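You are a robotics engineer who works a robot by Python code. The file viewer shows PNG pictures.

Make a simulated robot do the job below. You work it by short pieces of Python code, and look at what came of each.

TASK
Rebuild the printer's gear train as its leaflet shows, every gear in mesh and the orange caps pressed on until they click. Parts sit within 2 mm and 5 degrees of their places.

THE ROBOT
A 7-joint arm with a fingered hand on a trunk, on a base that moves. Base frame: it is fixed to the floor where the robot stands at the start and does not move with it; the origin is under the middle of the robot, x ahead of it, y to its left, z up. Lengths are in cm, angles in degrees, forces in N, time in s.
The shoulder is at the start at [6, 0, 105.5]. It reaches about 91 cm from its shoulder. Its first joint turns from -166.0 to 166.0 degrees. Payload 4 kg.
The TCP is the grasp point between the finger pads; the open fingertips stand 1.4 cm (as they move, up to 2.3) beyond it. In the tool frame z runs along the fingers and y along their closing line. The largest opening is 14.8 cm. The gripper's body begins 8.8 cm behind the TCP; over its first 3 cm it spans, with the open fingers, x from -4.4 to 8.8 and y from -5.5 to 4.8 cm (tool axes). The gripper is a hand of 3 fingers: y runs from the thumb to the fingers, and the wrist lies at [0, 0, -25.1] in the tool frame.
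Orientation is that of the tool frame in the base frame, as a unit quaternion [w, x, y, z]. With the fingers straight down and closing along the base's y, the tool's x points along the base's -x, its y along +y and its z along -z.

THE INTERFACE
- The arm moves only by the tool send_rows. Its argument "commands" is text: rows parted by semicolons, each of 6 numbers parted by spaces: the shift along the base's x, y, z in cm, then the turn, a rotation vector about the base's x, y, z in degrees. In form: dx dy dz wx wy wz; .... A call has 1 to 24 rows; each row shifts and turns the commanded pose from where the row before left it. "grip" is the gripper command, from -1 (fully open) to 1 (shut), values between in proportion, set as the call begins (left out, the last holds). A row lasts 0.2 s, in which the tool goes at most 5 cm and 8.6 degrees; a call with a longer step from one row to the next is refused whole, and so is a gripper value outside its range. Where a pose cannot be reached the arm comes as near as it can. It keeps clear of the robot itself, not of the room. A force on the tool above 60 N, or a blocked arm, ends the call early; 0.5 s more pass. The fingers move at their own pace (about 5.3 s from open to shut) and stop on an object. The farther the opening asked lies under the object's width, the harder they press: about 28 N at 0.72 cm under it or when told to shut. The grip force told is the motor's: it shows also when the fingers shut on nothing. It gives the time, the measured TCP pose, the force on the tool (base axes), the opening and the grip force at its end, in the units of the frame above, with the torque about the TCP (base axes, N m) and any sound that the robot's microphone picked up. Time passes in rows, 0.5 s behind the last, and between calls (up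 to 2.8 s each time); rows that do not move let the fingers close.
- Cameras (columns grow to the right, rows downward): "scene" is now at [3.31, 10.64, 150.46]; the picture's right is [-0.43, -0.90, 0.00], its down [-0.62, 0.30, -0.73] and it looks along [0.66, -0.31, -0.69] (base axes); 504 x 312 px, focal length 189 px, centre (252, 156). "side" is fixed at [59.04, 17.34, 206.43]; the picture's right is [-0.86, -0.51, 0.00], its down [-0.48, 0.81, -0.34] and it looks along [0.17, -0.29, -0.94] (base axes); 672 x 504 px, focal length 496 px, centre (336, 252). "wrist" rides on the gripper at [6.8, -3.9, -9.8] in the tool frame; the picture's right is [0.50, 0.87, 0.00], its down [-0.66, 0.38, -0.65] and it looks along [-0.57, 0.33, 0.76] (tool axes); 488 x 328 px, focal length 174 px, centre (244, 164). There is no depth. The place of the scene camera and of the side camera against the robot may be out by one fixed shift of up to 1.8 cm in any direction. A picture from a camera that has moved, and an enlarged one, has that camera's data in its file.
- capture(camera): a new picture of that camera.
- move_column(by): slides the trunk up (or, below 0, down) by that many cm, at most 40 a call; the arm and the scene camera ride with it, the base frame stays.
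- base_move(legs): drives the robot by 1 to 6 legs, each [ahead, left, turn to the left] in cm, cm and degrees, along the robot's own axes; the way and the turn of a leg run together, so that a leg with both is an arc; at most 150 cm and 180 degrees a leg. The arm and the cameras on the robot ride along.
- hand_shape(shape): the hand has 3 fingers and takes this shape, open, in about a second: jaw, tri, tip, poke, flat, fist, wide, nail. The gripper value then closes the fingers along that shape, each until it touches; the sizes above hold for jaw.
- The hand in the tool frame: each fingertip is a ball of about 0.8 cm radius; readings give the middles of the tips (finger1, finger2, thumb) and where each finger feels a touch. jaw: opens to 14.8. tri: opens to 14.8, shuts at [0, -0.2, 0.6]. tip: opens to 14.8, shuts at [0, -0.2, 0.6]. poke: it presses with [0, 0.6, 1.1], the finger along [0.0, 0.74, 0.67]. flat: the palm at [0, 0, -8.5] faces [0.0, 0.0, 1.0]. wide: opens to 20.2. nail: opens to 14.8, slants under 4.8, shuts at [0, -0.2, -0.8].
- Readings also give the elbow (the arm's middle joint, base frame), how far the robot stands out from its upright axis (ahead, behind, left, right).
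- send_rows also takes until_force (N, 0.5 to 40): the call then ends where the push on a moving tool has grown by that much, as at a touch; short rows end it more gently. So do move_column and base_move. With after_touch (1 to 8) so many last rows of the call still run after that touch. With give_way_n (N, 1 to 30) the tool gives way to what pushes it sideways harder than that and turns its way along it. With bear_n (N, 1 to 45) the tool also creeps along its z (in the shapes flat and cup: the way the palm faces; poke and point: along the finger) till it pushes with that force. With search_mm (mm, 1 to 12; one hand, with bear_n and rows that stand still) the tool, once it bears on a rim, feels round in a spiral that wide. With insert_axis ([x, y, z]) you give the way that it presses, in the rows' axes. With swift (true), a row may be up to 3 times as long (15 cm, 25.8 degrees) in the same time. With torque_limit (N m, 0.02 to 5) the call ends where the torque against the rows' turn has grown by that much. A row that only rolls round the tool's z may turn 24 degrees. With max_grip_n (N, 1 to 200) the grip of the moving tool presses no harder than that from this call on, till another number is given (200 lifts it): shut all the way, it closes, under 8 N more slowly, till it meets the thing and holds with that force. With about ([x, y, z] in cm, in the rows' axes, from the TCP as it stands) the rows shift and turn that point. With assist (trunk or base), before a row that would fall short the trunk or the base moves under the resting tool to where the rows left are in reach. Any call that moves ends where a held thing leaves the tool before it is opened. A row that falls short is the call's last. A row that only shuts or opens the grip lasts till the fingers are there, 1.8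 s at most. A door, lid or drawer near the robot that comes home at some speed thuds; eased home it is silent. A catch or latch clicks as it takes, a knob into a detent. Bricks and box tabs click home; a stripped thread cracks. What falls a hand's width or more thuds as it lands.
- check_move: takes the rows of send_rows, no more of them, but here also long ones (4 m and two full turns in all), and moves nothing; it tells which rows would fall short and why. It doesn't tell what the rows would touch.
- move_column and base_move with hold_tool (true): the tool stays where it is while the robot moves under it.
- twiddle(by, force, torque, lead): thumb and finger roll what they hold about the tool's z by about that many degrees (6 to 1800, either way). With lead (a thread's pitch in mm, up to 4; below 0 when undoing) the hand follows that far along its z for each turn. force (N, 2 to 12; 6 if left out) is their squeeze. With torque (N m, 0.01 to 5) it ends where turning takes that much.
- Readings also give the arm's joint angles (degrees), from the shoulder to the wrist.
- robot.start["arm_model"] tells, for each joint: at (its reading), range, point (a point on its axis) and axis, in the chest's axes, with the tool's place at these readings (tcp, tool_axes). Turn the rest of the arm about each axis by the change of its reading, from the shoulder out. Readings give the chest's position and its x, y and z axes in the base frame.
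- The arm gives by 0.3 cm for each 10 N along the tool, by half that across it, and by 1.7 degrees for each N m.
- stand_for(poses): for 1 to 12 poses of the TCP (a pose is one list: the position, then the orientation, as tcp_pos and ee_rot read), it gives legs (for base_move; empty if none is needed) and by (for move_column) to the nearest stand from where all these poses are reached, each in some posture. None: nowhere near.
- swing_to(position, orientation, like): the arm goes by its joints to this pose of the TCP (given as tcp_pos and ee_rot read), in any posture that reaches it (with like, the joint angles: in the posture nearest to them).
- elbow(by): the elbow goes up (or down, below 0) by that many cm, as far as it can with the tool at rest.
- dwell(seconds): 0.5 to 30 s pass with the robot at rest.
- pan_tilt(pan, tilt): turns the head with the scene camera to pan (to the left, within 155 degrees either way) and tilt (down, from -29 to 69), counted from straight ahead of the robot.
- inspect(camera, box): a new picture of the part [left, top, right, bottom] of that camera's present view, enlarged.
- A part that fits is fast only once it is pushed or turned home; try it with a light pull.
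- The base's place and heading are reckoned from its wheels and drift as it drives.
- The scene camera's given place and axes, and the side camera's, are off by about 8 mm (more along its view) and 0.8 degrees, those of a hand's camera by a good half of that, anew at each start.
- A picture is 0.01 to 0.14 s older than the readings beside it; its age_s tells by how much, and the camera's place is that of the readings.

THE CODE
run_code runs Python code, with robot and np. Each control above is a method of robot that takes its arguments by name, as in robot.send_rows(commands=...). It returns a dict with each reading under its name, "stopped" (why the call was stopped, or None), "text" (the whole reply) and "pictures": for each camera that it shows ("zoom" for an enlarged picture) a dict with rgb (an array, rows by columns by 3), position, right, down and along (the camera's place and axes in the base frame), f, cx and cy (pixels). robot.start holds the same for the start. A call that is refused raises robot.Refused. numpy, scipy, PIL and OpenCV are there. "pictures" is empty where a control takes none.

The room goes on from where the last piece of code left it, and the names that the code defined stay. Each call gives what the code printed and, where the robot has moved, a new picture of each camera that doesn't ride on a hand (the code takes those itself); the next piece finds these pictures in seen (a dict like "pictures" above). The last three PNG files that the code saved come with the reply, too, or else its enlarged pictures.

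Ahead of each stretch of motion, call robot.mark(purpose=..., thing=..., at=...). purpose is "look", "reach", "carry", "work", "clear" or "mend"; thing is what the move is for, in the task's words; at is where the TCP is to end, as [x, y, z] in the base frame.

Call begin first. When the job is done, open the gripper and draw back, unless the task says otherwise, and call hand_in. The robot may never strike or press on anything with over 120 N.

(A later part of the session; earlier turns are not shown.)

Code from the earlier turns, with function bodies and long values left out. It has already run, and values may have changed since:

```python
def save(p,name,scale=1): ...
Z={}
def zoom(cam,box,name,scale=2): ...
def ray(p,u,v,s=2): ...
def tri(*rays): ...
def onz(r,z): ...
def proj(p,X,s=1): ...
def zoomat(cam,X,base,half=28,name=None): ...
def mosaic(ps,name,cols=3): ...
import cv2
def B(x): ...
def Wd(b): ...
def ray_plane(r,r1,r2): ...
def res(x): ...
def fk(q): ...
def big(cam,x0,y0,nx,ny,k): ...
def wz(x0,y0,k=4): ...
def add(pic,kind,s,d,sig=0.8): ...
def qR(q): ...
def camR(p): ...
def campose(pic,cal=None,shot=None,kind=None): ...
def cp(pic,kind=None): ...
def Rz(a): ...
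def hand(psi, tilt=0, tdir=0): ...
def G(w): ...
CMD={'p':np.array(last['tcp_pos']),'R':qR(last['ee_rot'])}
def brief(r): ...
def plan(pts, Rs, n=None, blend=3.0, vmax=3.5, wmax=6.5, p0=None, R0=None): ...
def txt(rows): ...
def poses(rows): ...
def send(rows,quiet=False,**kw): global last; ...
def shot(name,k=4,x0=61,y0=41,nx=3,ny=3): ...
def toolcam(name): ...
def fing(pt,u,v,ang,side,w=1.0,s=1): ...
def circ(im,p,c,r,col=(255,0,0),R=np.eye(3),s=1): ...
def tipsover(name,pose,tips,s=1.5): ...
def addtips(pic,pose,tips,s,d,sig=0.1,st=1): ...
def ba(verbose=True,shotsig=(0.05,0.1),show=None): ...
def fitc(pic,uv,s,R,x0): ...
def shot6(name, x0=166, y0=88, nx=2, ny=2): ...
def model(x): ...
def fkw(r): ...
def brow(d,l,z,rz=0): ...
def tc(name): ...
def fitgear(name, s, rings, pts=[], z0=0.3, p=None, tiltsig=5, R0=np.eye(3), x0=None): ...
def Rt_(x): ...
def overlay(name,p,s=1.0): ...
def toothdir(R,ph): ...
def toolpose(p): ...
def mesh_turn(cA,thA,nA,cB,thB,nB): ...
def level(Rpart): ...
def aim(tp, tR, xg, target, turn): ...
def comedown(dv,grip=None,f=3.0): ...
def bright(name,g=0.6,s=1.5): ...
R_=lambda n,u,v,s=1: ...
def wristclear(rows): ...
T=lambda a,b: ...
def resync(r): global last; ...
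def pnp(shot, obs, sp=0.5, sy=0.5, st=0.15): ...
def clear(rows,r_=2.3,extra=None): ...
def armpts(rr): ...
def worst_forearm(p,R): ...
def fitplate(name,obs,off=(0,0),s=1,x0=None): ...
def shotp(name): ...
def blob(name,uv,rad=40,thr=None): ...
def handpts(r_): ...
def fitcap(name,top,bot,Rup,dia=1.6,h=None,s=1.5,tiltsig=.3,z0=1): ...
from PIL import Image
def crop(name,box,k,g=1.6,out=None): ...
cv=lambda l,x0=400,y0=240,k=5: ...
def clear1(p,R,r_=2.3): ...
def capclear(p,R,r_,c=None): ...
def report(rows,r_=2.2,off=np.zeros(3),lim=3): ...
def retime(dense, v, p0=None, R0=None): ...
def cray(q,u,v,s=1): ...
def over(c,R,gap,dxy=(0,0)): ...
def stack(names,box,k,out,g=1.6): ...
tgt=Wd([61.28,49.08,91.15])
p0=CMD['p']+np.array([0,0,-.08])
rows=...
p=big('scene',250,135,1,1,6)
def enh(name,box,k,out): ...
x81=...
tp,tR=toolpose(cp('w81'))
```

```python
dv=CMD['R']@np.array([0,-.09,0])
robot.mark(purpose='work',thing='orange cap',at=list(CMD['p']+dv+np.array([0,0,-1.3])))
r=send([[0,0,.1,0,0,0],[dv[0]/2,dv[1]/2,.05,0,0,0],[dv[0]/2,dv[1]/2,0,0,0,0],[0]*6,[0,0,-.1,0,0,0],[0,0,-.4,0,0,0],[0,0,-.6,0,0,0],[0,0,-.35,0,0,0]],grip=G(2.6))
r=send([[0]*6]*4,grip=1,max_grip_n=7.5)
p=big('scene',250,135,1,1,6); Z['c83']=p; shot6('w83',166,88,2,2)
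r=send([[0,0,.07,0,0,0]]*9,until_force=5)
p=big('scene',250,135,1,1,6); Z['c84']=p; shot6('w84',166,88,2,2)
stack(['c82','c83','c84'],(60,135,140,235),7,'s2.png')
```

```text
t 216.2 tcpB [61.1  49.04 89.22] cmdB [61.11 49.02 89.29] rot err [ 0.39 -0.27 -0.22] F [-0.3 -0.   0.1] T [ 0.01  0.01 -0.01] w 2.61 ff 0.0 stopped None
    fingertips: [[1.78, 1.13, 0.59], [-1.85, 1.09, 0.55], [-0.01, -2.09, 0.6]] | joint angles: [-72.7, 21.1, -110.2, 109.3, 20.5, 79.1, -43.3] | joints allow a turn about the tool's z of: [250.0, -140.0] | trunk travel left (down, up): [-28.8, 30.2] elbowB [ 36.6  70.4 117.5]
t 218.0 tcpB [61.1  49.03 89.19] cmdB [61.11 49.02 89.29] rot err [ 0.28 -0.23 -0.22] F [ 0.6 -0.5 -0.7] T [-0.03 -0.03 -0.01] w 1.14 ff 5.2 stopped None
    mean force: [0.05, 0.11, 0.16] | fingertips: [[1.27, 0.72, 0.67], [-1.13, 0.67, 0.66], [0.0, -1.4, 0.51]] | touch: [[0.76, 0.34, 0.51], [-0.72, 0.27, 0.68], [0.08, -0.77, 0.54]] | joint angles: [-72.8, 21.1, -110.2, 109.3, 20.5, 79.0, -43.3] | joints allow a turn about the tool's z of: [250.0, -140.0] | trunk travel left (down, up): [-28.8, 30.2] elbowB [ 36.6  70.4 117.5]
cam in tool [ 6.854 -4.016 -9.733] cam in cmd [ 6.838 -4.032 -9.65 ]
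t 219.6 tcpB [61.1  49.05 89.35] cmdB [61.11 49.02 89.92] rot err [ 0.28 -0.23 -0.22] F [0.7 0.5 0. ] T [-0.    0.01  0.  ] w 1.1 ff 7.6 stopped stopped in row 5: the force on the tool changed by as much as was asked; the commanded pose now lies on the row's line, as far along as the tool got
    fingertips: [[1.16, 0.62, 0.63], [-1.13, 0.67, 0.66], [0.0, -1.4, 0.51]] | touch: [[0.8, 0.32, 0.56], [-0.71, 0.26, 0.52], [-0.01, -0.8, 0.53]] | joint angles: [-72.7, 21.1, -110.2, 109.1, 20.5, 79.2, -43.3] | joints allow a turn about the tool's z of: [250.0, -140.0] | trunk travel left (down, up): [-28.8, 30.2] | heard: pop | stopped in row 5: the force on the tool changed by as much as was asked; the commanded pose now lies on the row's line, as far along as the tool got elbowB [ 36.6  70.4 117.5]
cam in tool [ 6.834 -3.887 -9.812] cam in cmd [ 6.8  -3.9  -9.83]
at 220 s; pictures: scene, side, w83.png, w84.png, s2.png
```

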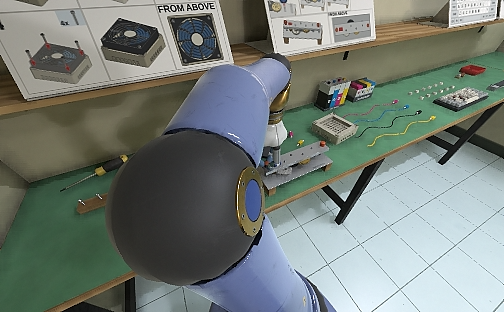

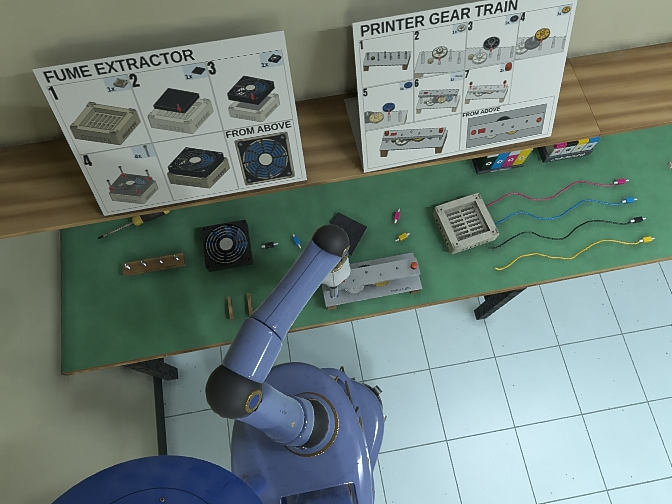

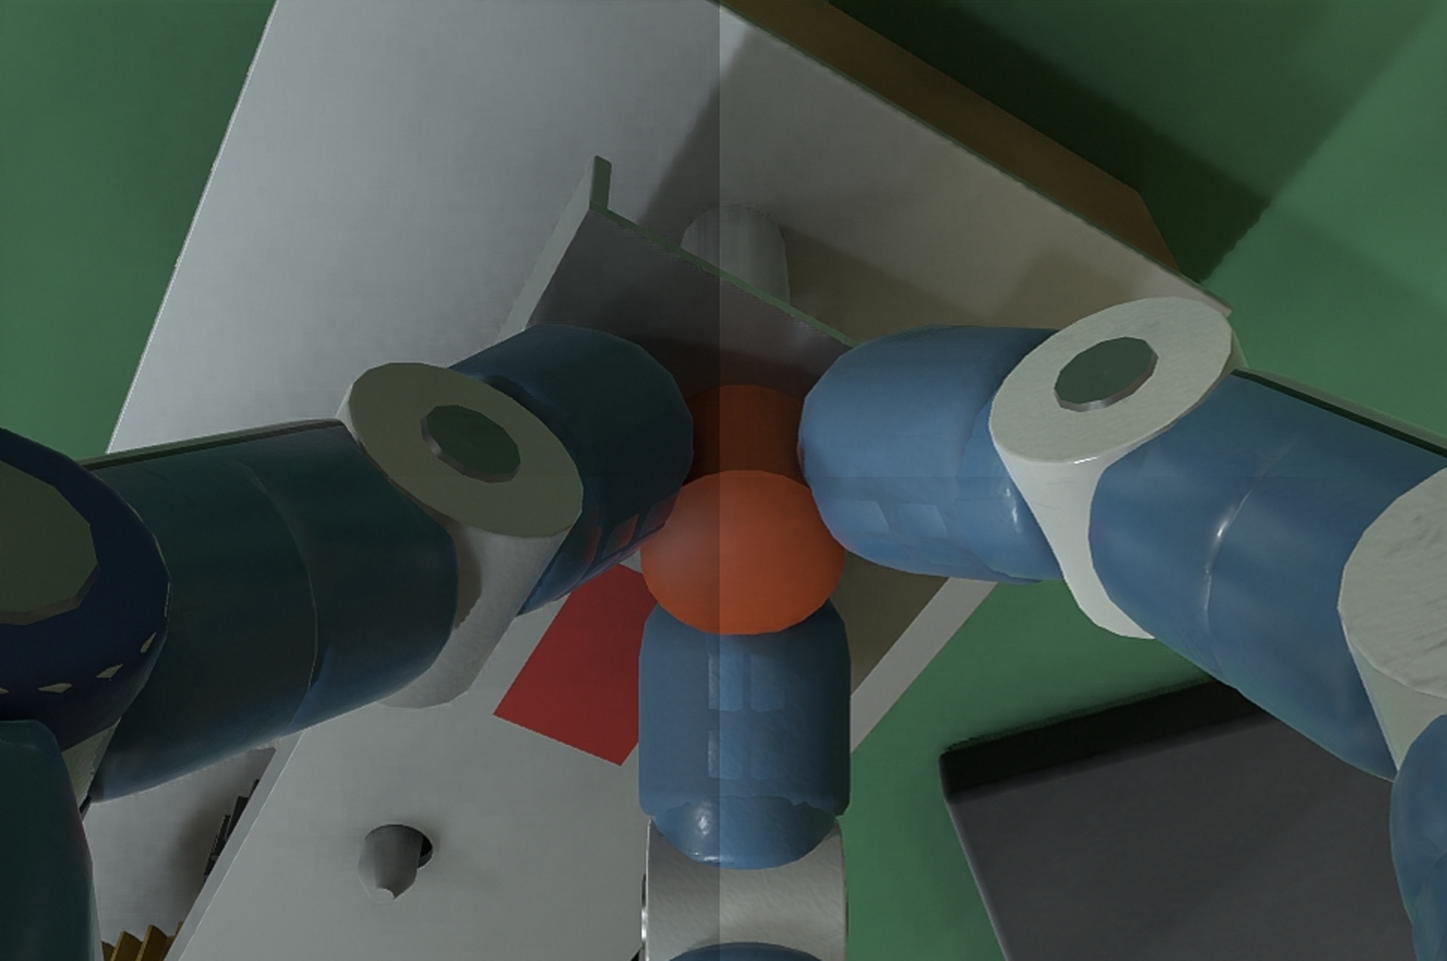

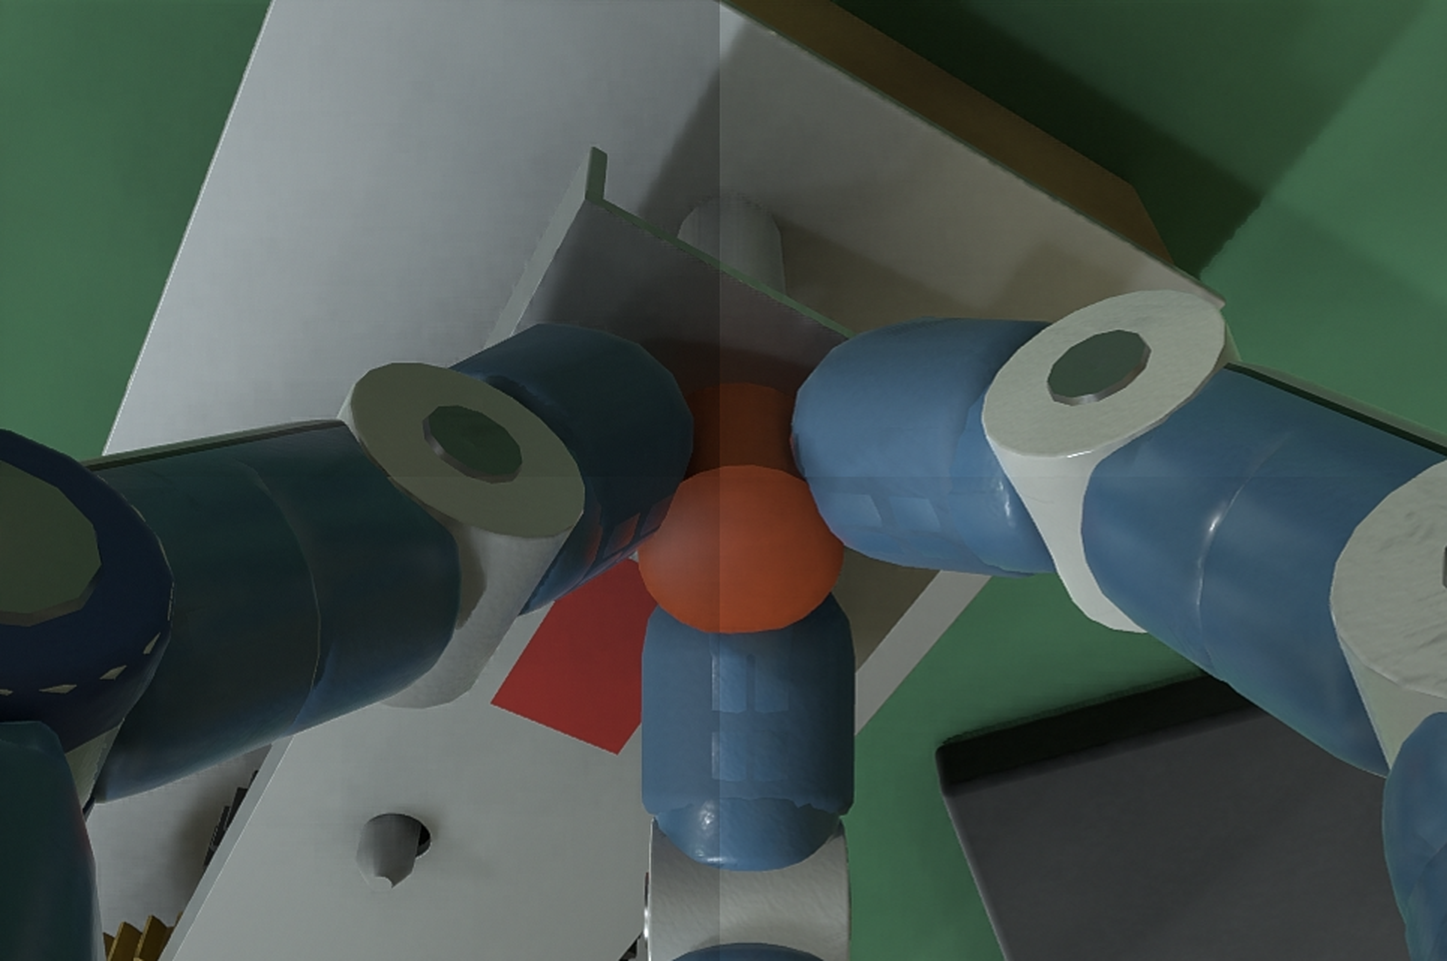

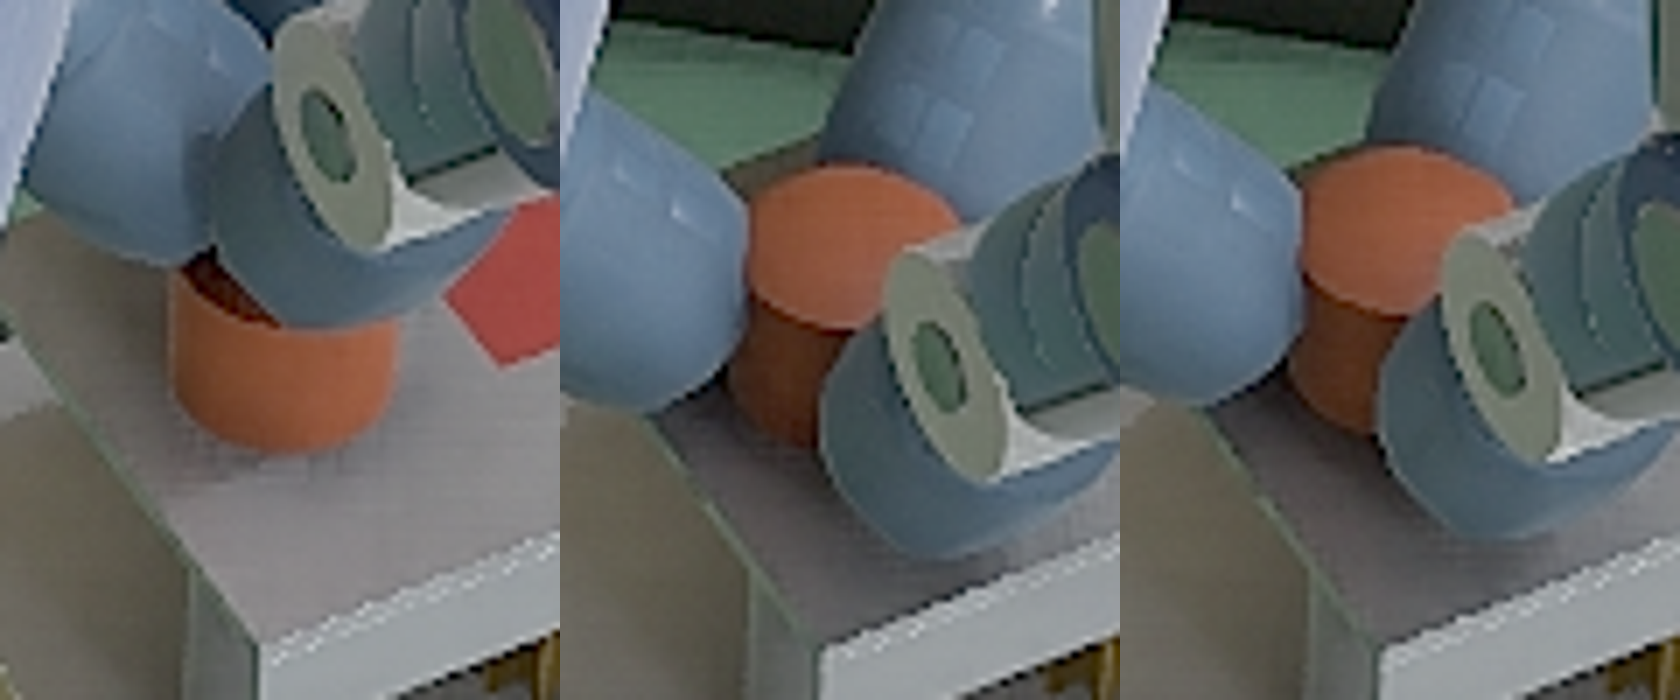

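```python
robot.mark(purpose='work',thing='orange cap',at=list(CMD['p']+np.array([0,0,1.3])))
r=send([[0,0,z,0,0,0] for z in (.12,.25,.35,.35,.23)])
p=big('scene',250,135,1,1,6); Z['c85']=p; shot6('w85',166,88,2,2); crop('w85',(380,200,620,460),5,g=2)
crop('c85',(50,120,170,240),8)
```

```text
t 221.1 tcpB [60.95 49.13 90.76] cmdB [61.1  49.05 90.65] rot err [ 0.39 -0.27 -0.22] F [0.5 0.3 0.5] T [0.01 0.04 0.01] w 1.05 ff 7.8 stopped None
    fingertips: [[1.16, 0.62, 0.63], [-1.13, 0.67, 0.66], [0.0, -1.4, 0.51]] | touch: [[0.71, 0.27, 0.47], [-0.63, 0.36, 0.52], [0.02, -0.8, 0.47]] | joint angles: [-73.2, 21.2, -111.6, 107.1, 20.2, 81.6, -43.3] | joints allow a turn about the tool's z of: [250.0, -140.0] | trunk travel left (down, up): [-28.8, 30.2] elbowB [ 36.4  70.3 117. ]
cam in tool [ 6.79  -3.841 -9.732] cam in cmd [ 6.822 -4.015 -9.87 ]
at 221 s; pictures: scene, side, w85.png, w85_c.png, c85_c.png
```

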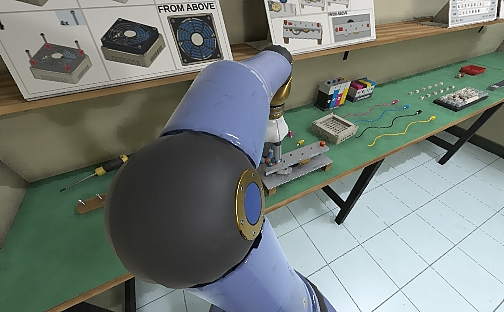

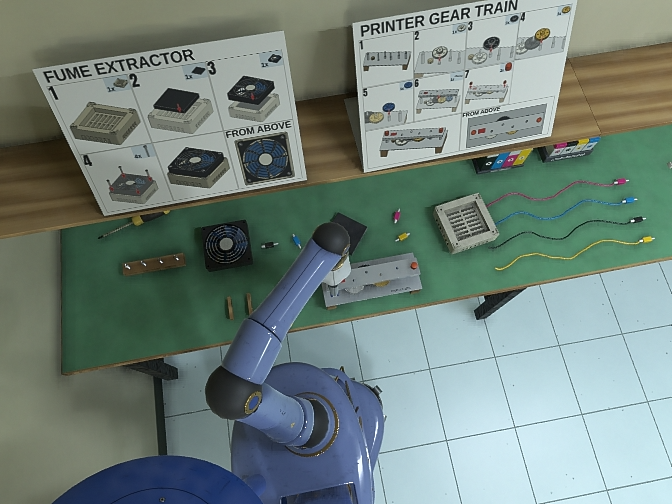

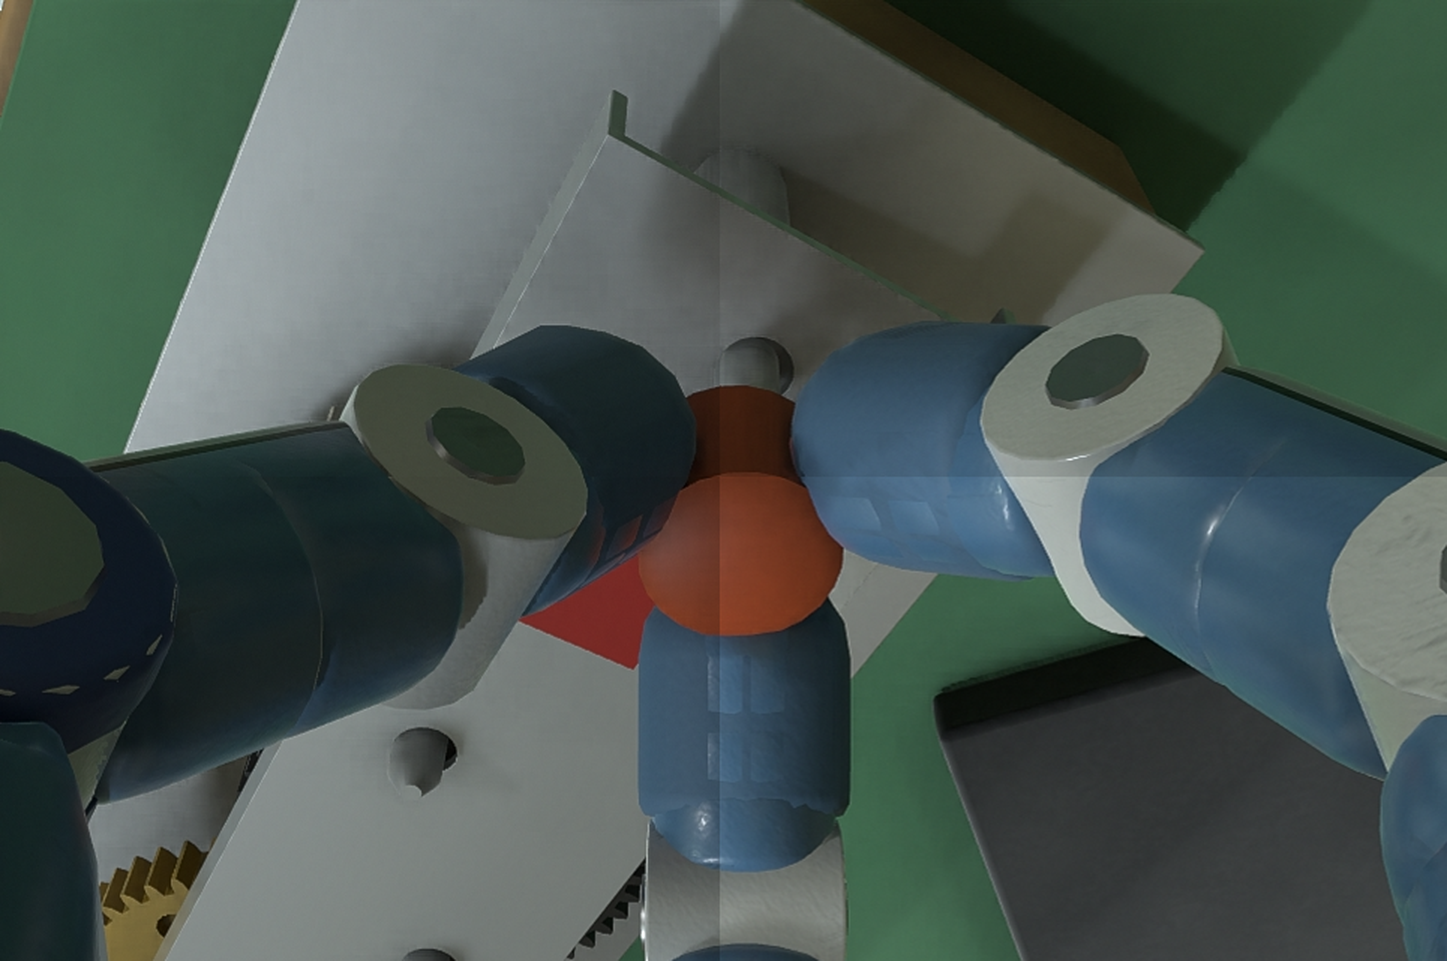

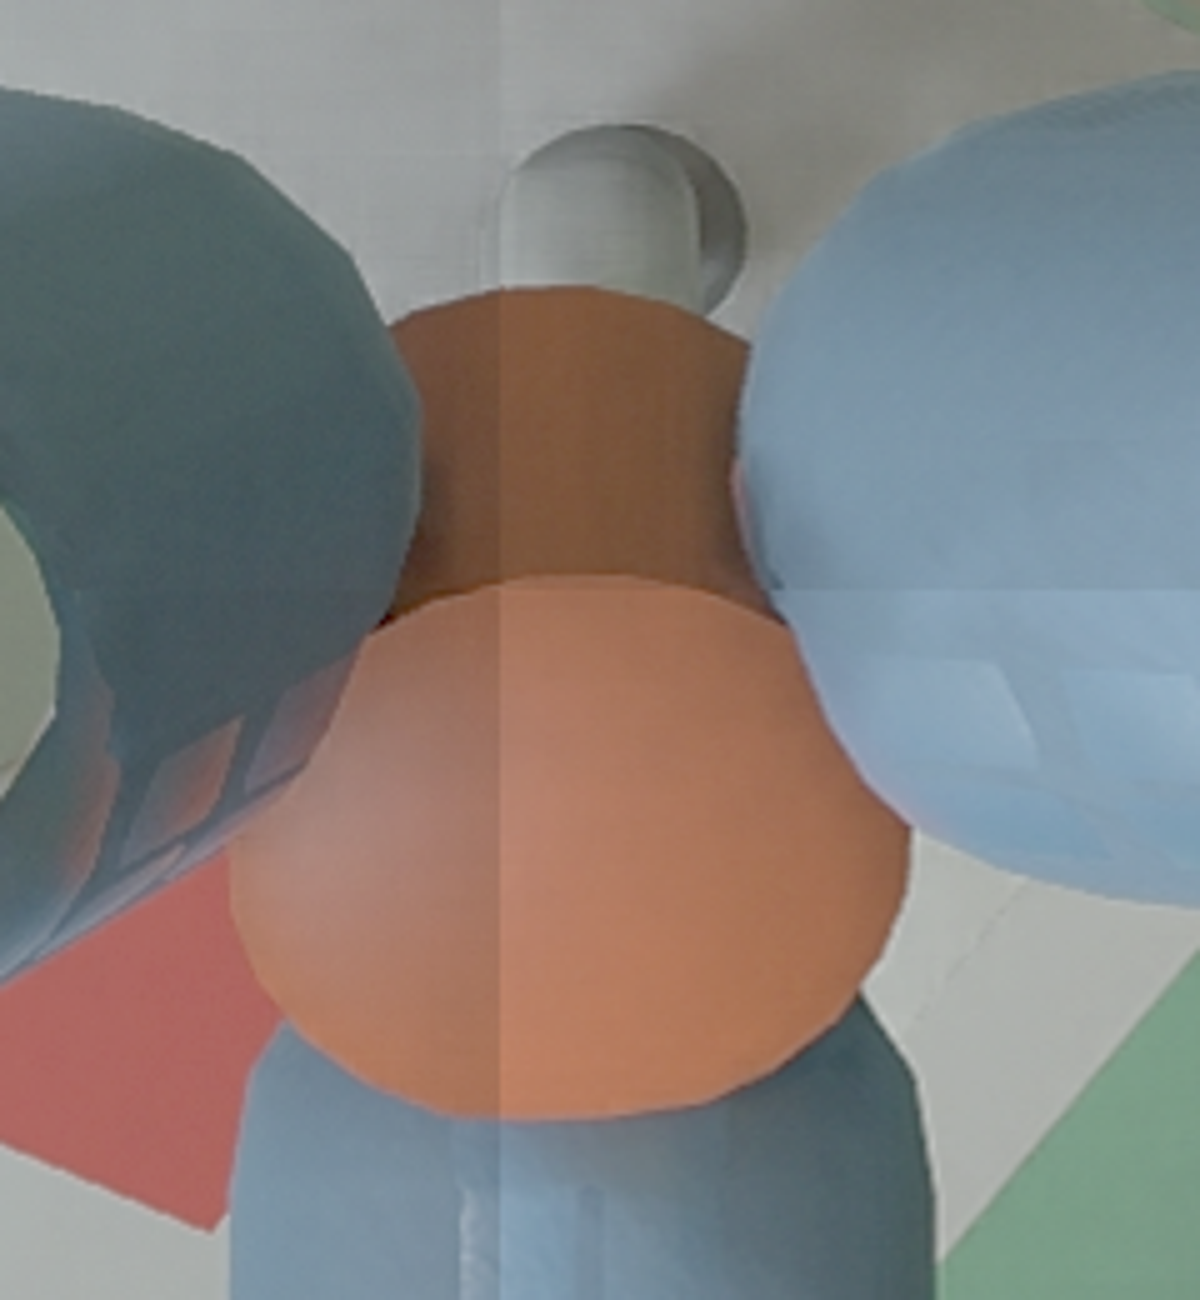

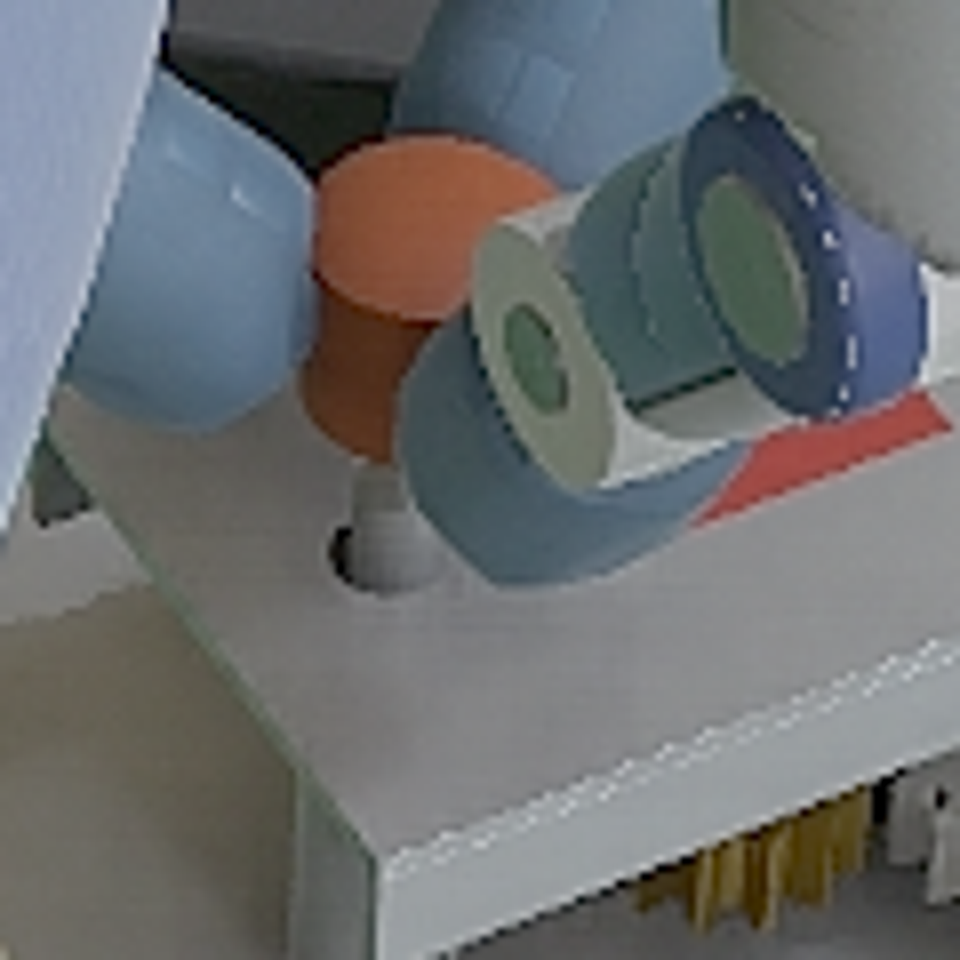

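```python
dv=CMD['R']@np.array([.5,.87,0])*.07
robot.mark(purpose='carry',thing='orange cap',at=list(CMD['p']+dv+np.array([0,0,-1.5])))
r=send([[dv[0],dv[1],-.2,0,0,0],[0,0,-.25,0,0,0],[0,0,-.2,0,0,0]]+[[0,0,-.15,0,0,0]]*4+[[0,0,-.08,0,0,0]]*7,until_force=2.0)
p=big('scene',250,135,1,1,6); Z['c86']=p; shot6('w86',166,88,2,2)
stack(['c83','c86'],(60,135,140,235),7,'s2.png')
```

```text
t 224.5 tcpB [61.22 49.12 89.12] cmdB [61.16 49.08 88.84] rot err [ 0.28 -0.23 -0.22] F [ 0.4 -0.1  0.1] T [-0.    0.01 -0.04] w 1.11 ff 7.6 stopped stopped in row 14: the force on the tool changed by as much as was asked; the commanded pose now lies on the row's line, as far along as the tool got
    fingertips: [[1.05, 0.66, 0.54], [-1.13, 0.67, 0.59], [0.0, -1.4, 0.51]] | touch: [[0.74, 0.29, 0.47], [-0.72, 0.22, 0.56], [-0.01, -0.93, 0.47]] | joint angles: [-72.5, 21.1, -109.8, 109.3, 20.5, 78.8, -43.3] | joints allow a turn about the tool's z of: [250.0, -140.0] | trunk travel left (down, up): [-28.8, 30.2] | stopped in row 14: the force on the tool changed by as much as was asked; the commanded pose now lies on the row's line, as far along as the tool got elbowB [ 36.8  70.2 117.4]
cam in tool [ 6.813 -3.999 -9.843] cam in cmd [ 6.78  -4.012 -9.86 ]
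at 224 s; pictures: scene, side, w86.png, s2.png
```

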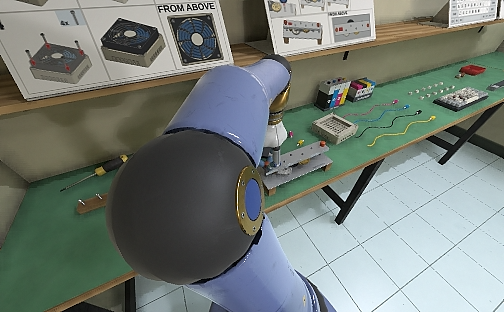

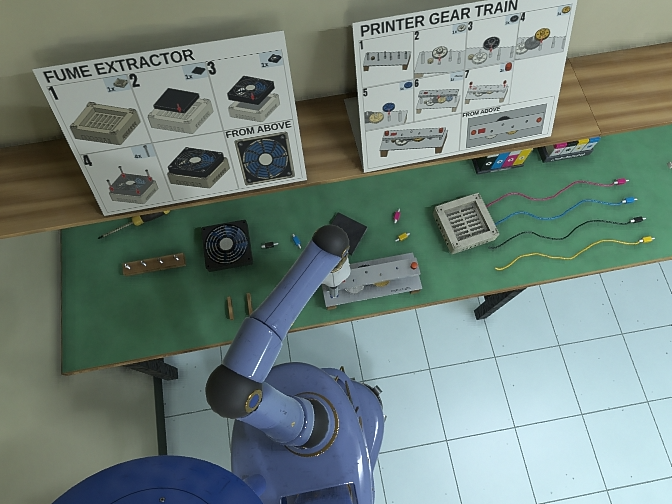

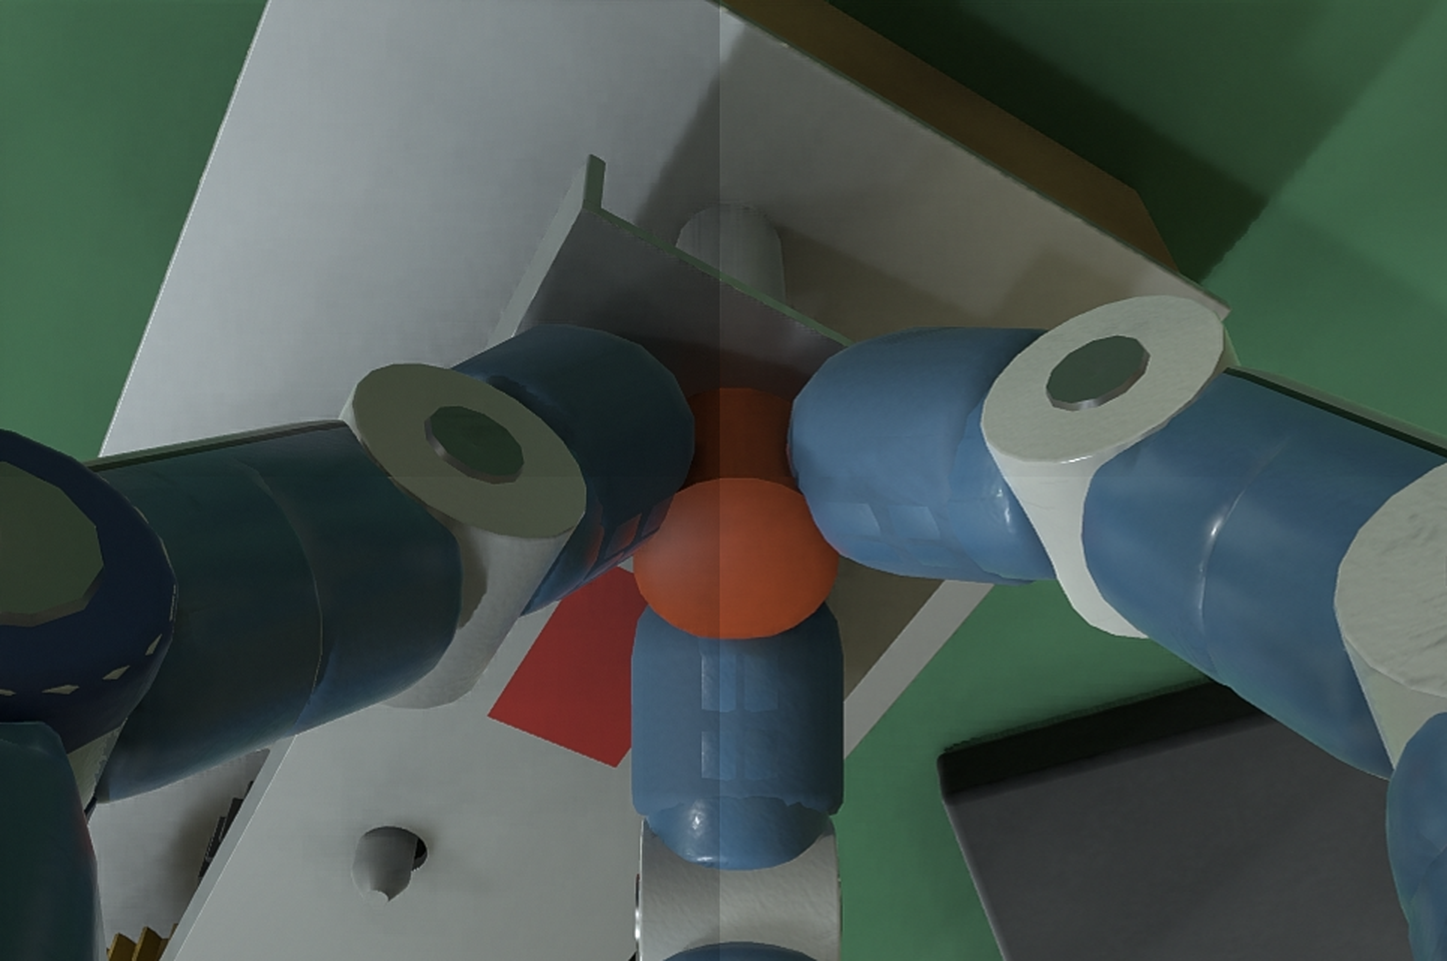

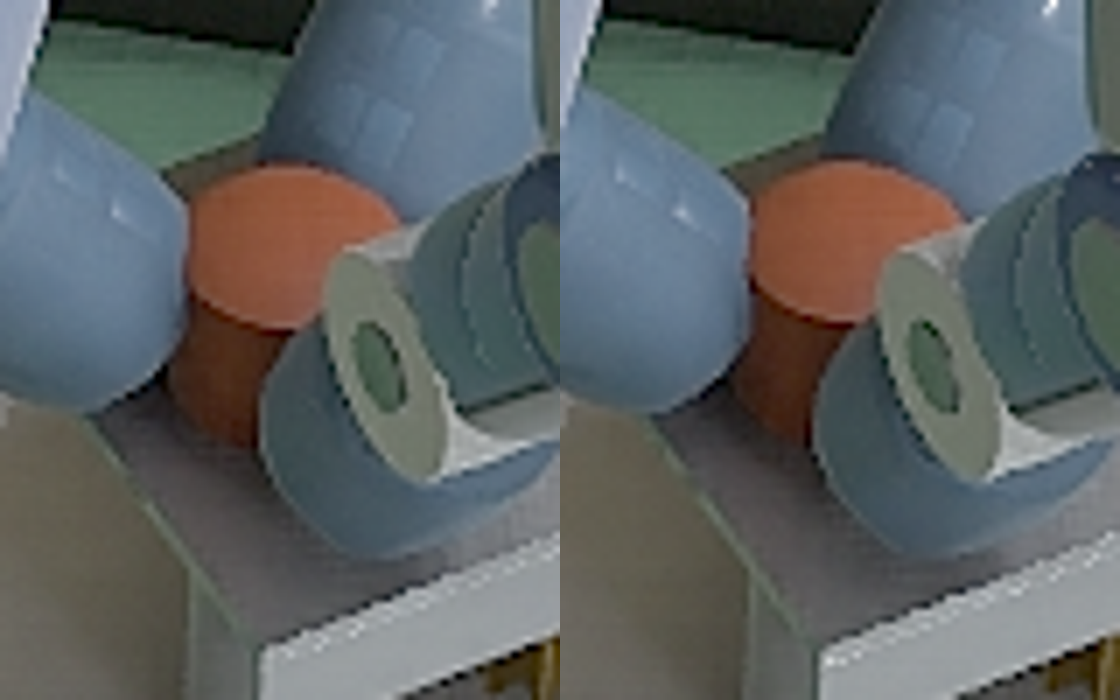

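```python
robot.mark(purpose='work',thing='orange cap',at=list(CMD['p']+np.array([0,0,1.2])))
r=send([[0,0,.03,0,0,0],[0,0,0.02,0,0,0],[0,0,.05,0,0,0],[0,0,.4,0,0,0],[0,0,.7,0,0,0],[0,0,.5,0,0,0]],grip=G(2.3))
p=big('scene',250,135,1,1,6); Z['c87']=p; shot6('w87',166,88,2,2)
a=Z['w87']['rgb'].astype(int); m=(a[...,0]>a[...,1]*1.8)&(a[...,0]>40)&(a[...,1]>a[...,2]*1.3); m[:,:420]=0; m[:,560:]=0; ys,xs=np.nonzero(m); print(xs.mean()*1.5,ys.mean()*1.5,m.sum())
if abs(xs.mean()*1.5-738)<22 and abs(ys.mean()*1.5-410)<25:
    r=send([[0,0,0,0,0,0]]*3+[[0,0,-.05,0,0,0]]*2+[[0,0,-.12,0,0,0]]*14,grip=1,max_grip_n=20,until_force=17)
    p=big('scene',250,135,1,1,6); Z['c88']=p; shot6('w88',166,88,2,2)
    stack(['c82','c87','c88'],(60,135,140,235),7,'s2.png')
```

```text
t 227.0 tcpB [61.16 49.1  90.87] cmdB [61.22 49.12 90.82] rot err [ 0.28 -0.23 -0.33] F [-0.3 -0.3 -1.2] T [0.01 0.01 0.02] w 2.19 ff 0.0 stopped None
    fingertips: [[1.66, 0.93, 0.61], [-1.76, 0.98, 0.58], [0.02, -2.0, 0.61]] | joint angles: [-72.9, 21.2, -111.1, 106.8, 20.3, 81.7, -43.1] | joints allow a turn about the tool's z of: [250.0, -140.0] | trunk travel left (down, up): [-28.8, 30.2] elbowB [ 36.6  70.3 117. ]
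cam in tool [ 6.796 -3.912 -9.672] cam in cmd [ 6.754 -3.968 -9.74 ]
732.3706269877329 408.7527260336211 13206
t 230.7 tcpB [61.25 49.08 90.6 ] cmdB [61.22 49.12 89.04] rot err [ 0.28 -0.23 -0.22] F [ 0.9 -0.4  1.1] T [-0.03  0.01  0.  ] w 0.0 ff 5.1 stopped stopped in row 13: the force on the tool changed by as much as was asked; the commanded pose now lies on the row's line, as far along as the tool got
    fingertips: [[0.68, 0.4, 0.76], [-0.6, 0.37, 0.73], [0.06, -0.58, 0.56]] | joint angles: [-72.9, 21.2, -111.1, 107.1, 20.3, 81.3, -43.2] | joints allow a turn about the tool's z of: [250.0, -140.0] | trunk travel left (down, up): [-28.8, 30.2] | heard: snap | stopped in row 13: the force on the tool changed by as much as was asked; the commanded pose now lies on the row's line, as far along as the tool got elbowB [ 36.6  70.3 117. ]
cam in tool [ 6.811 -4.027 -9.763] cam in cmd [ 6.778 -4.04  -9.78 ]
at 231 s; pictures: scene, side, w87.png, w88.png, s2.png
```

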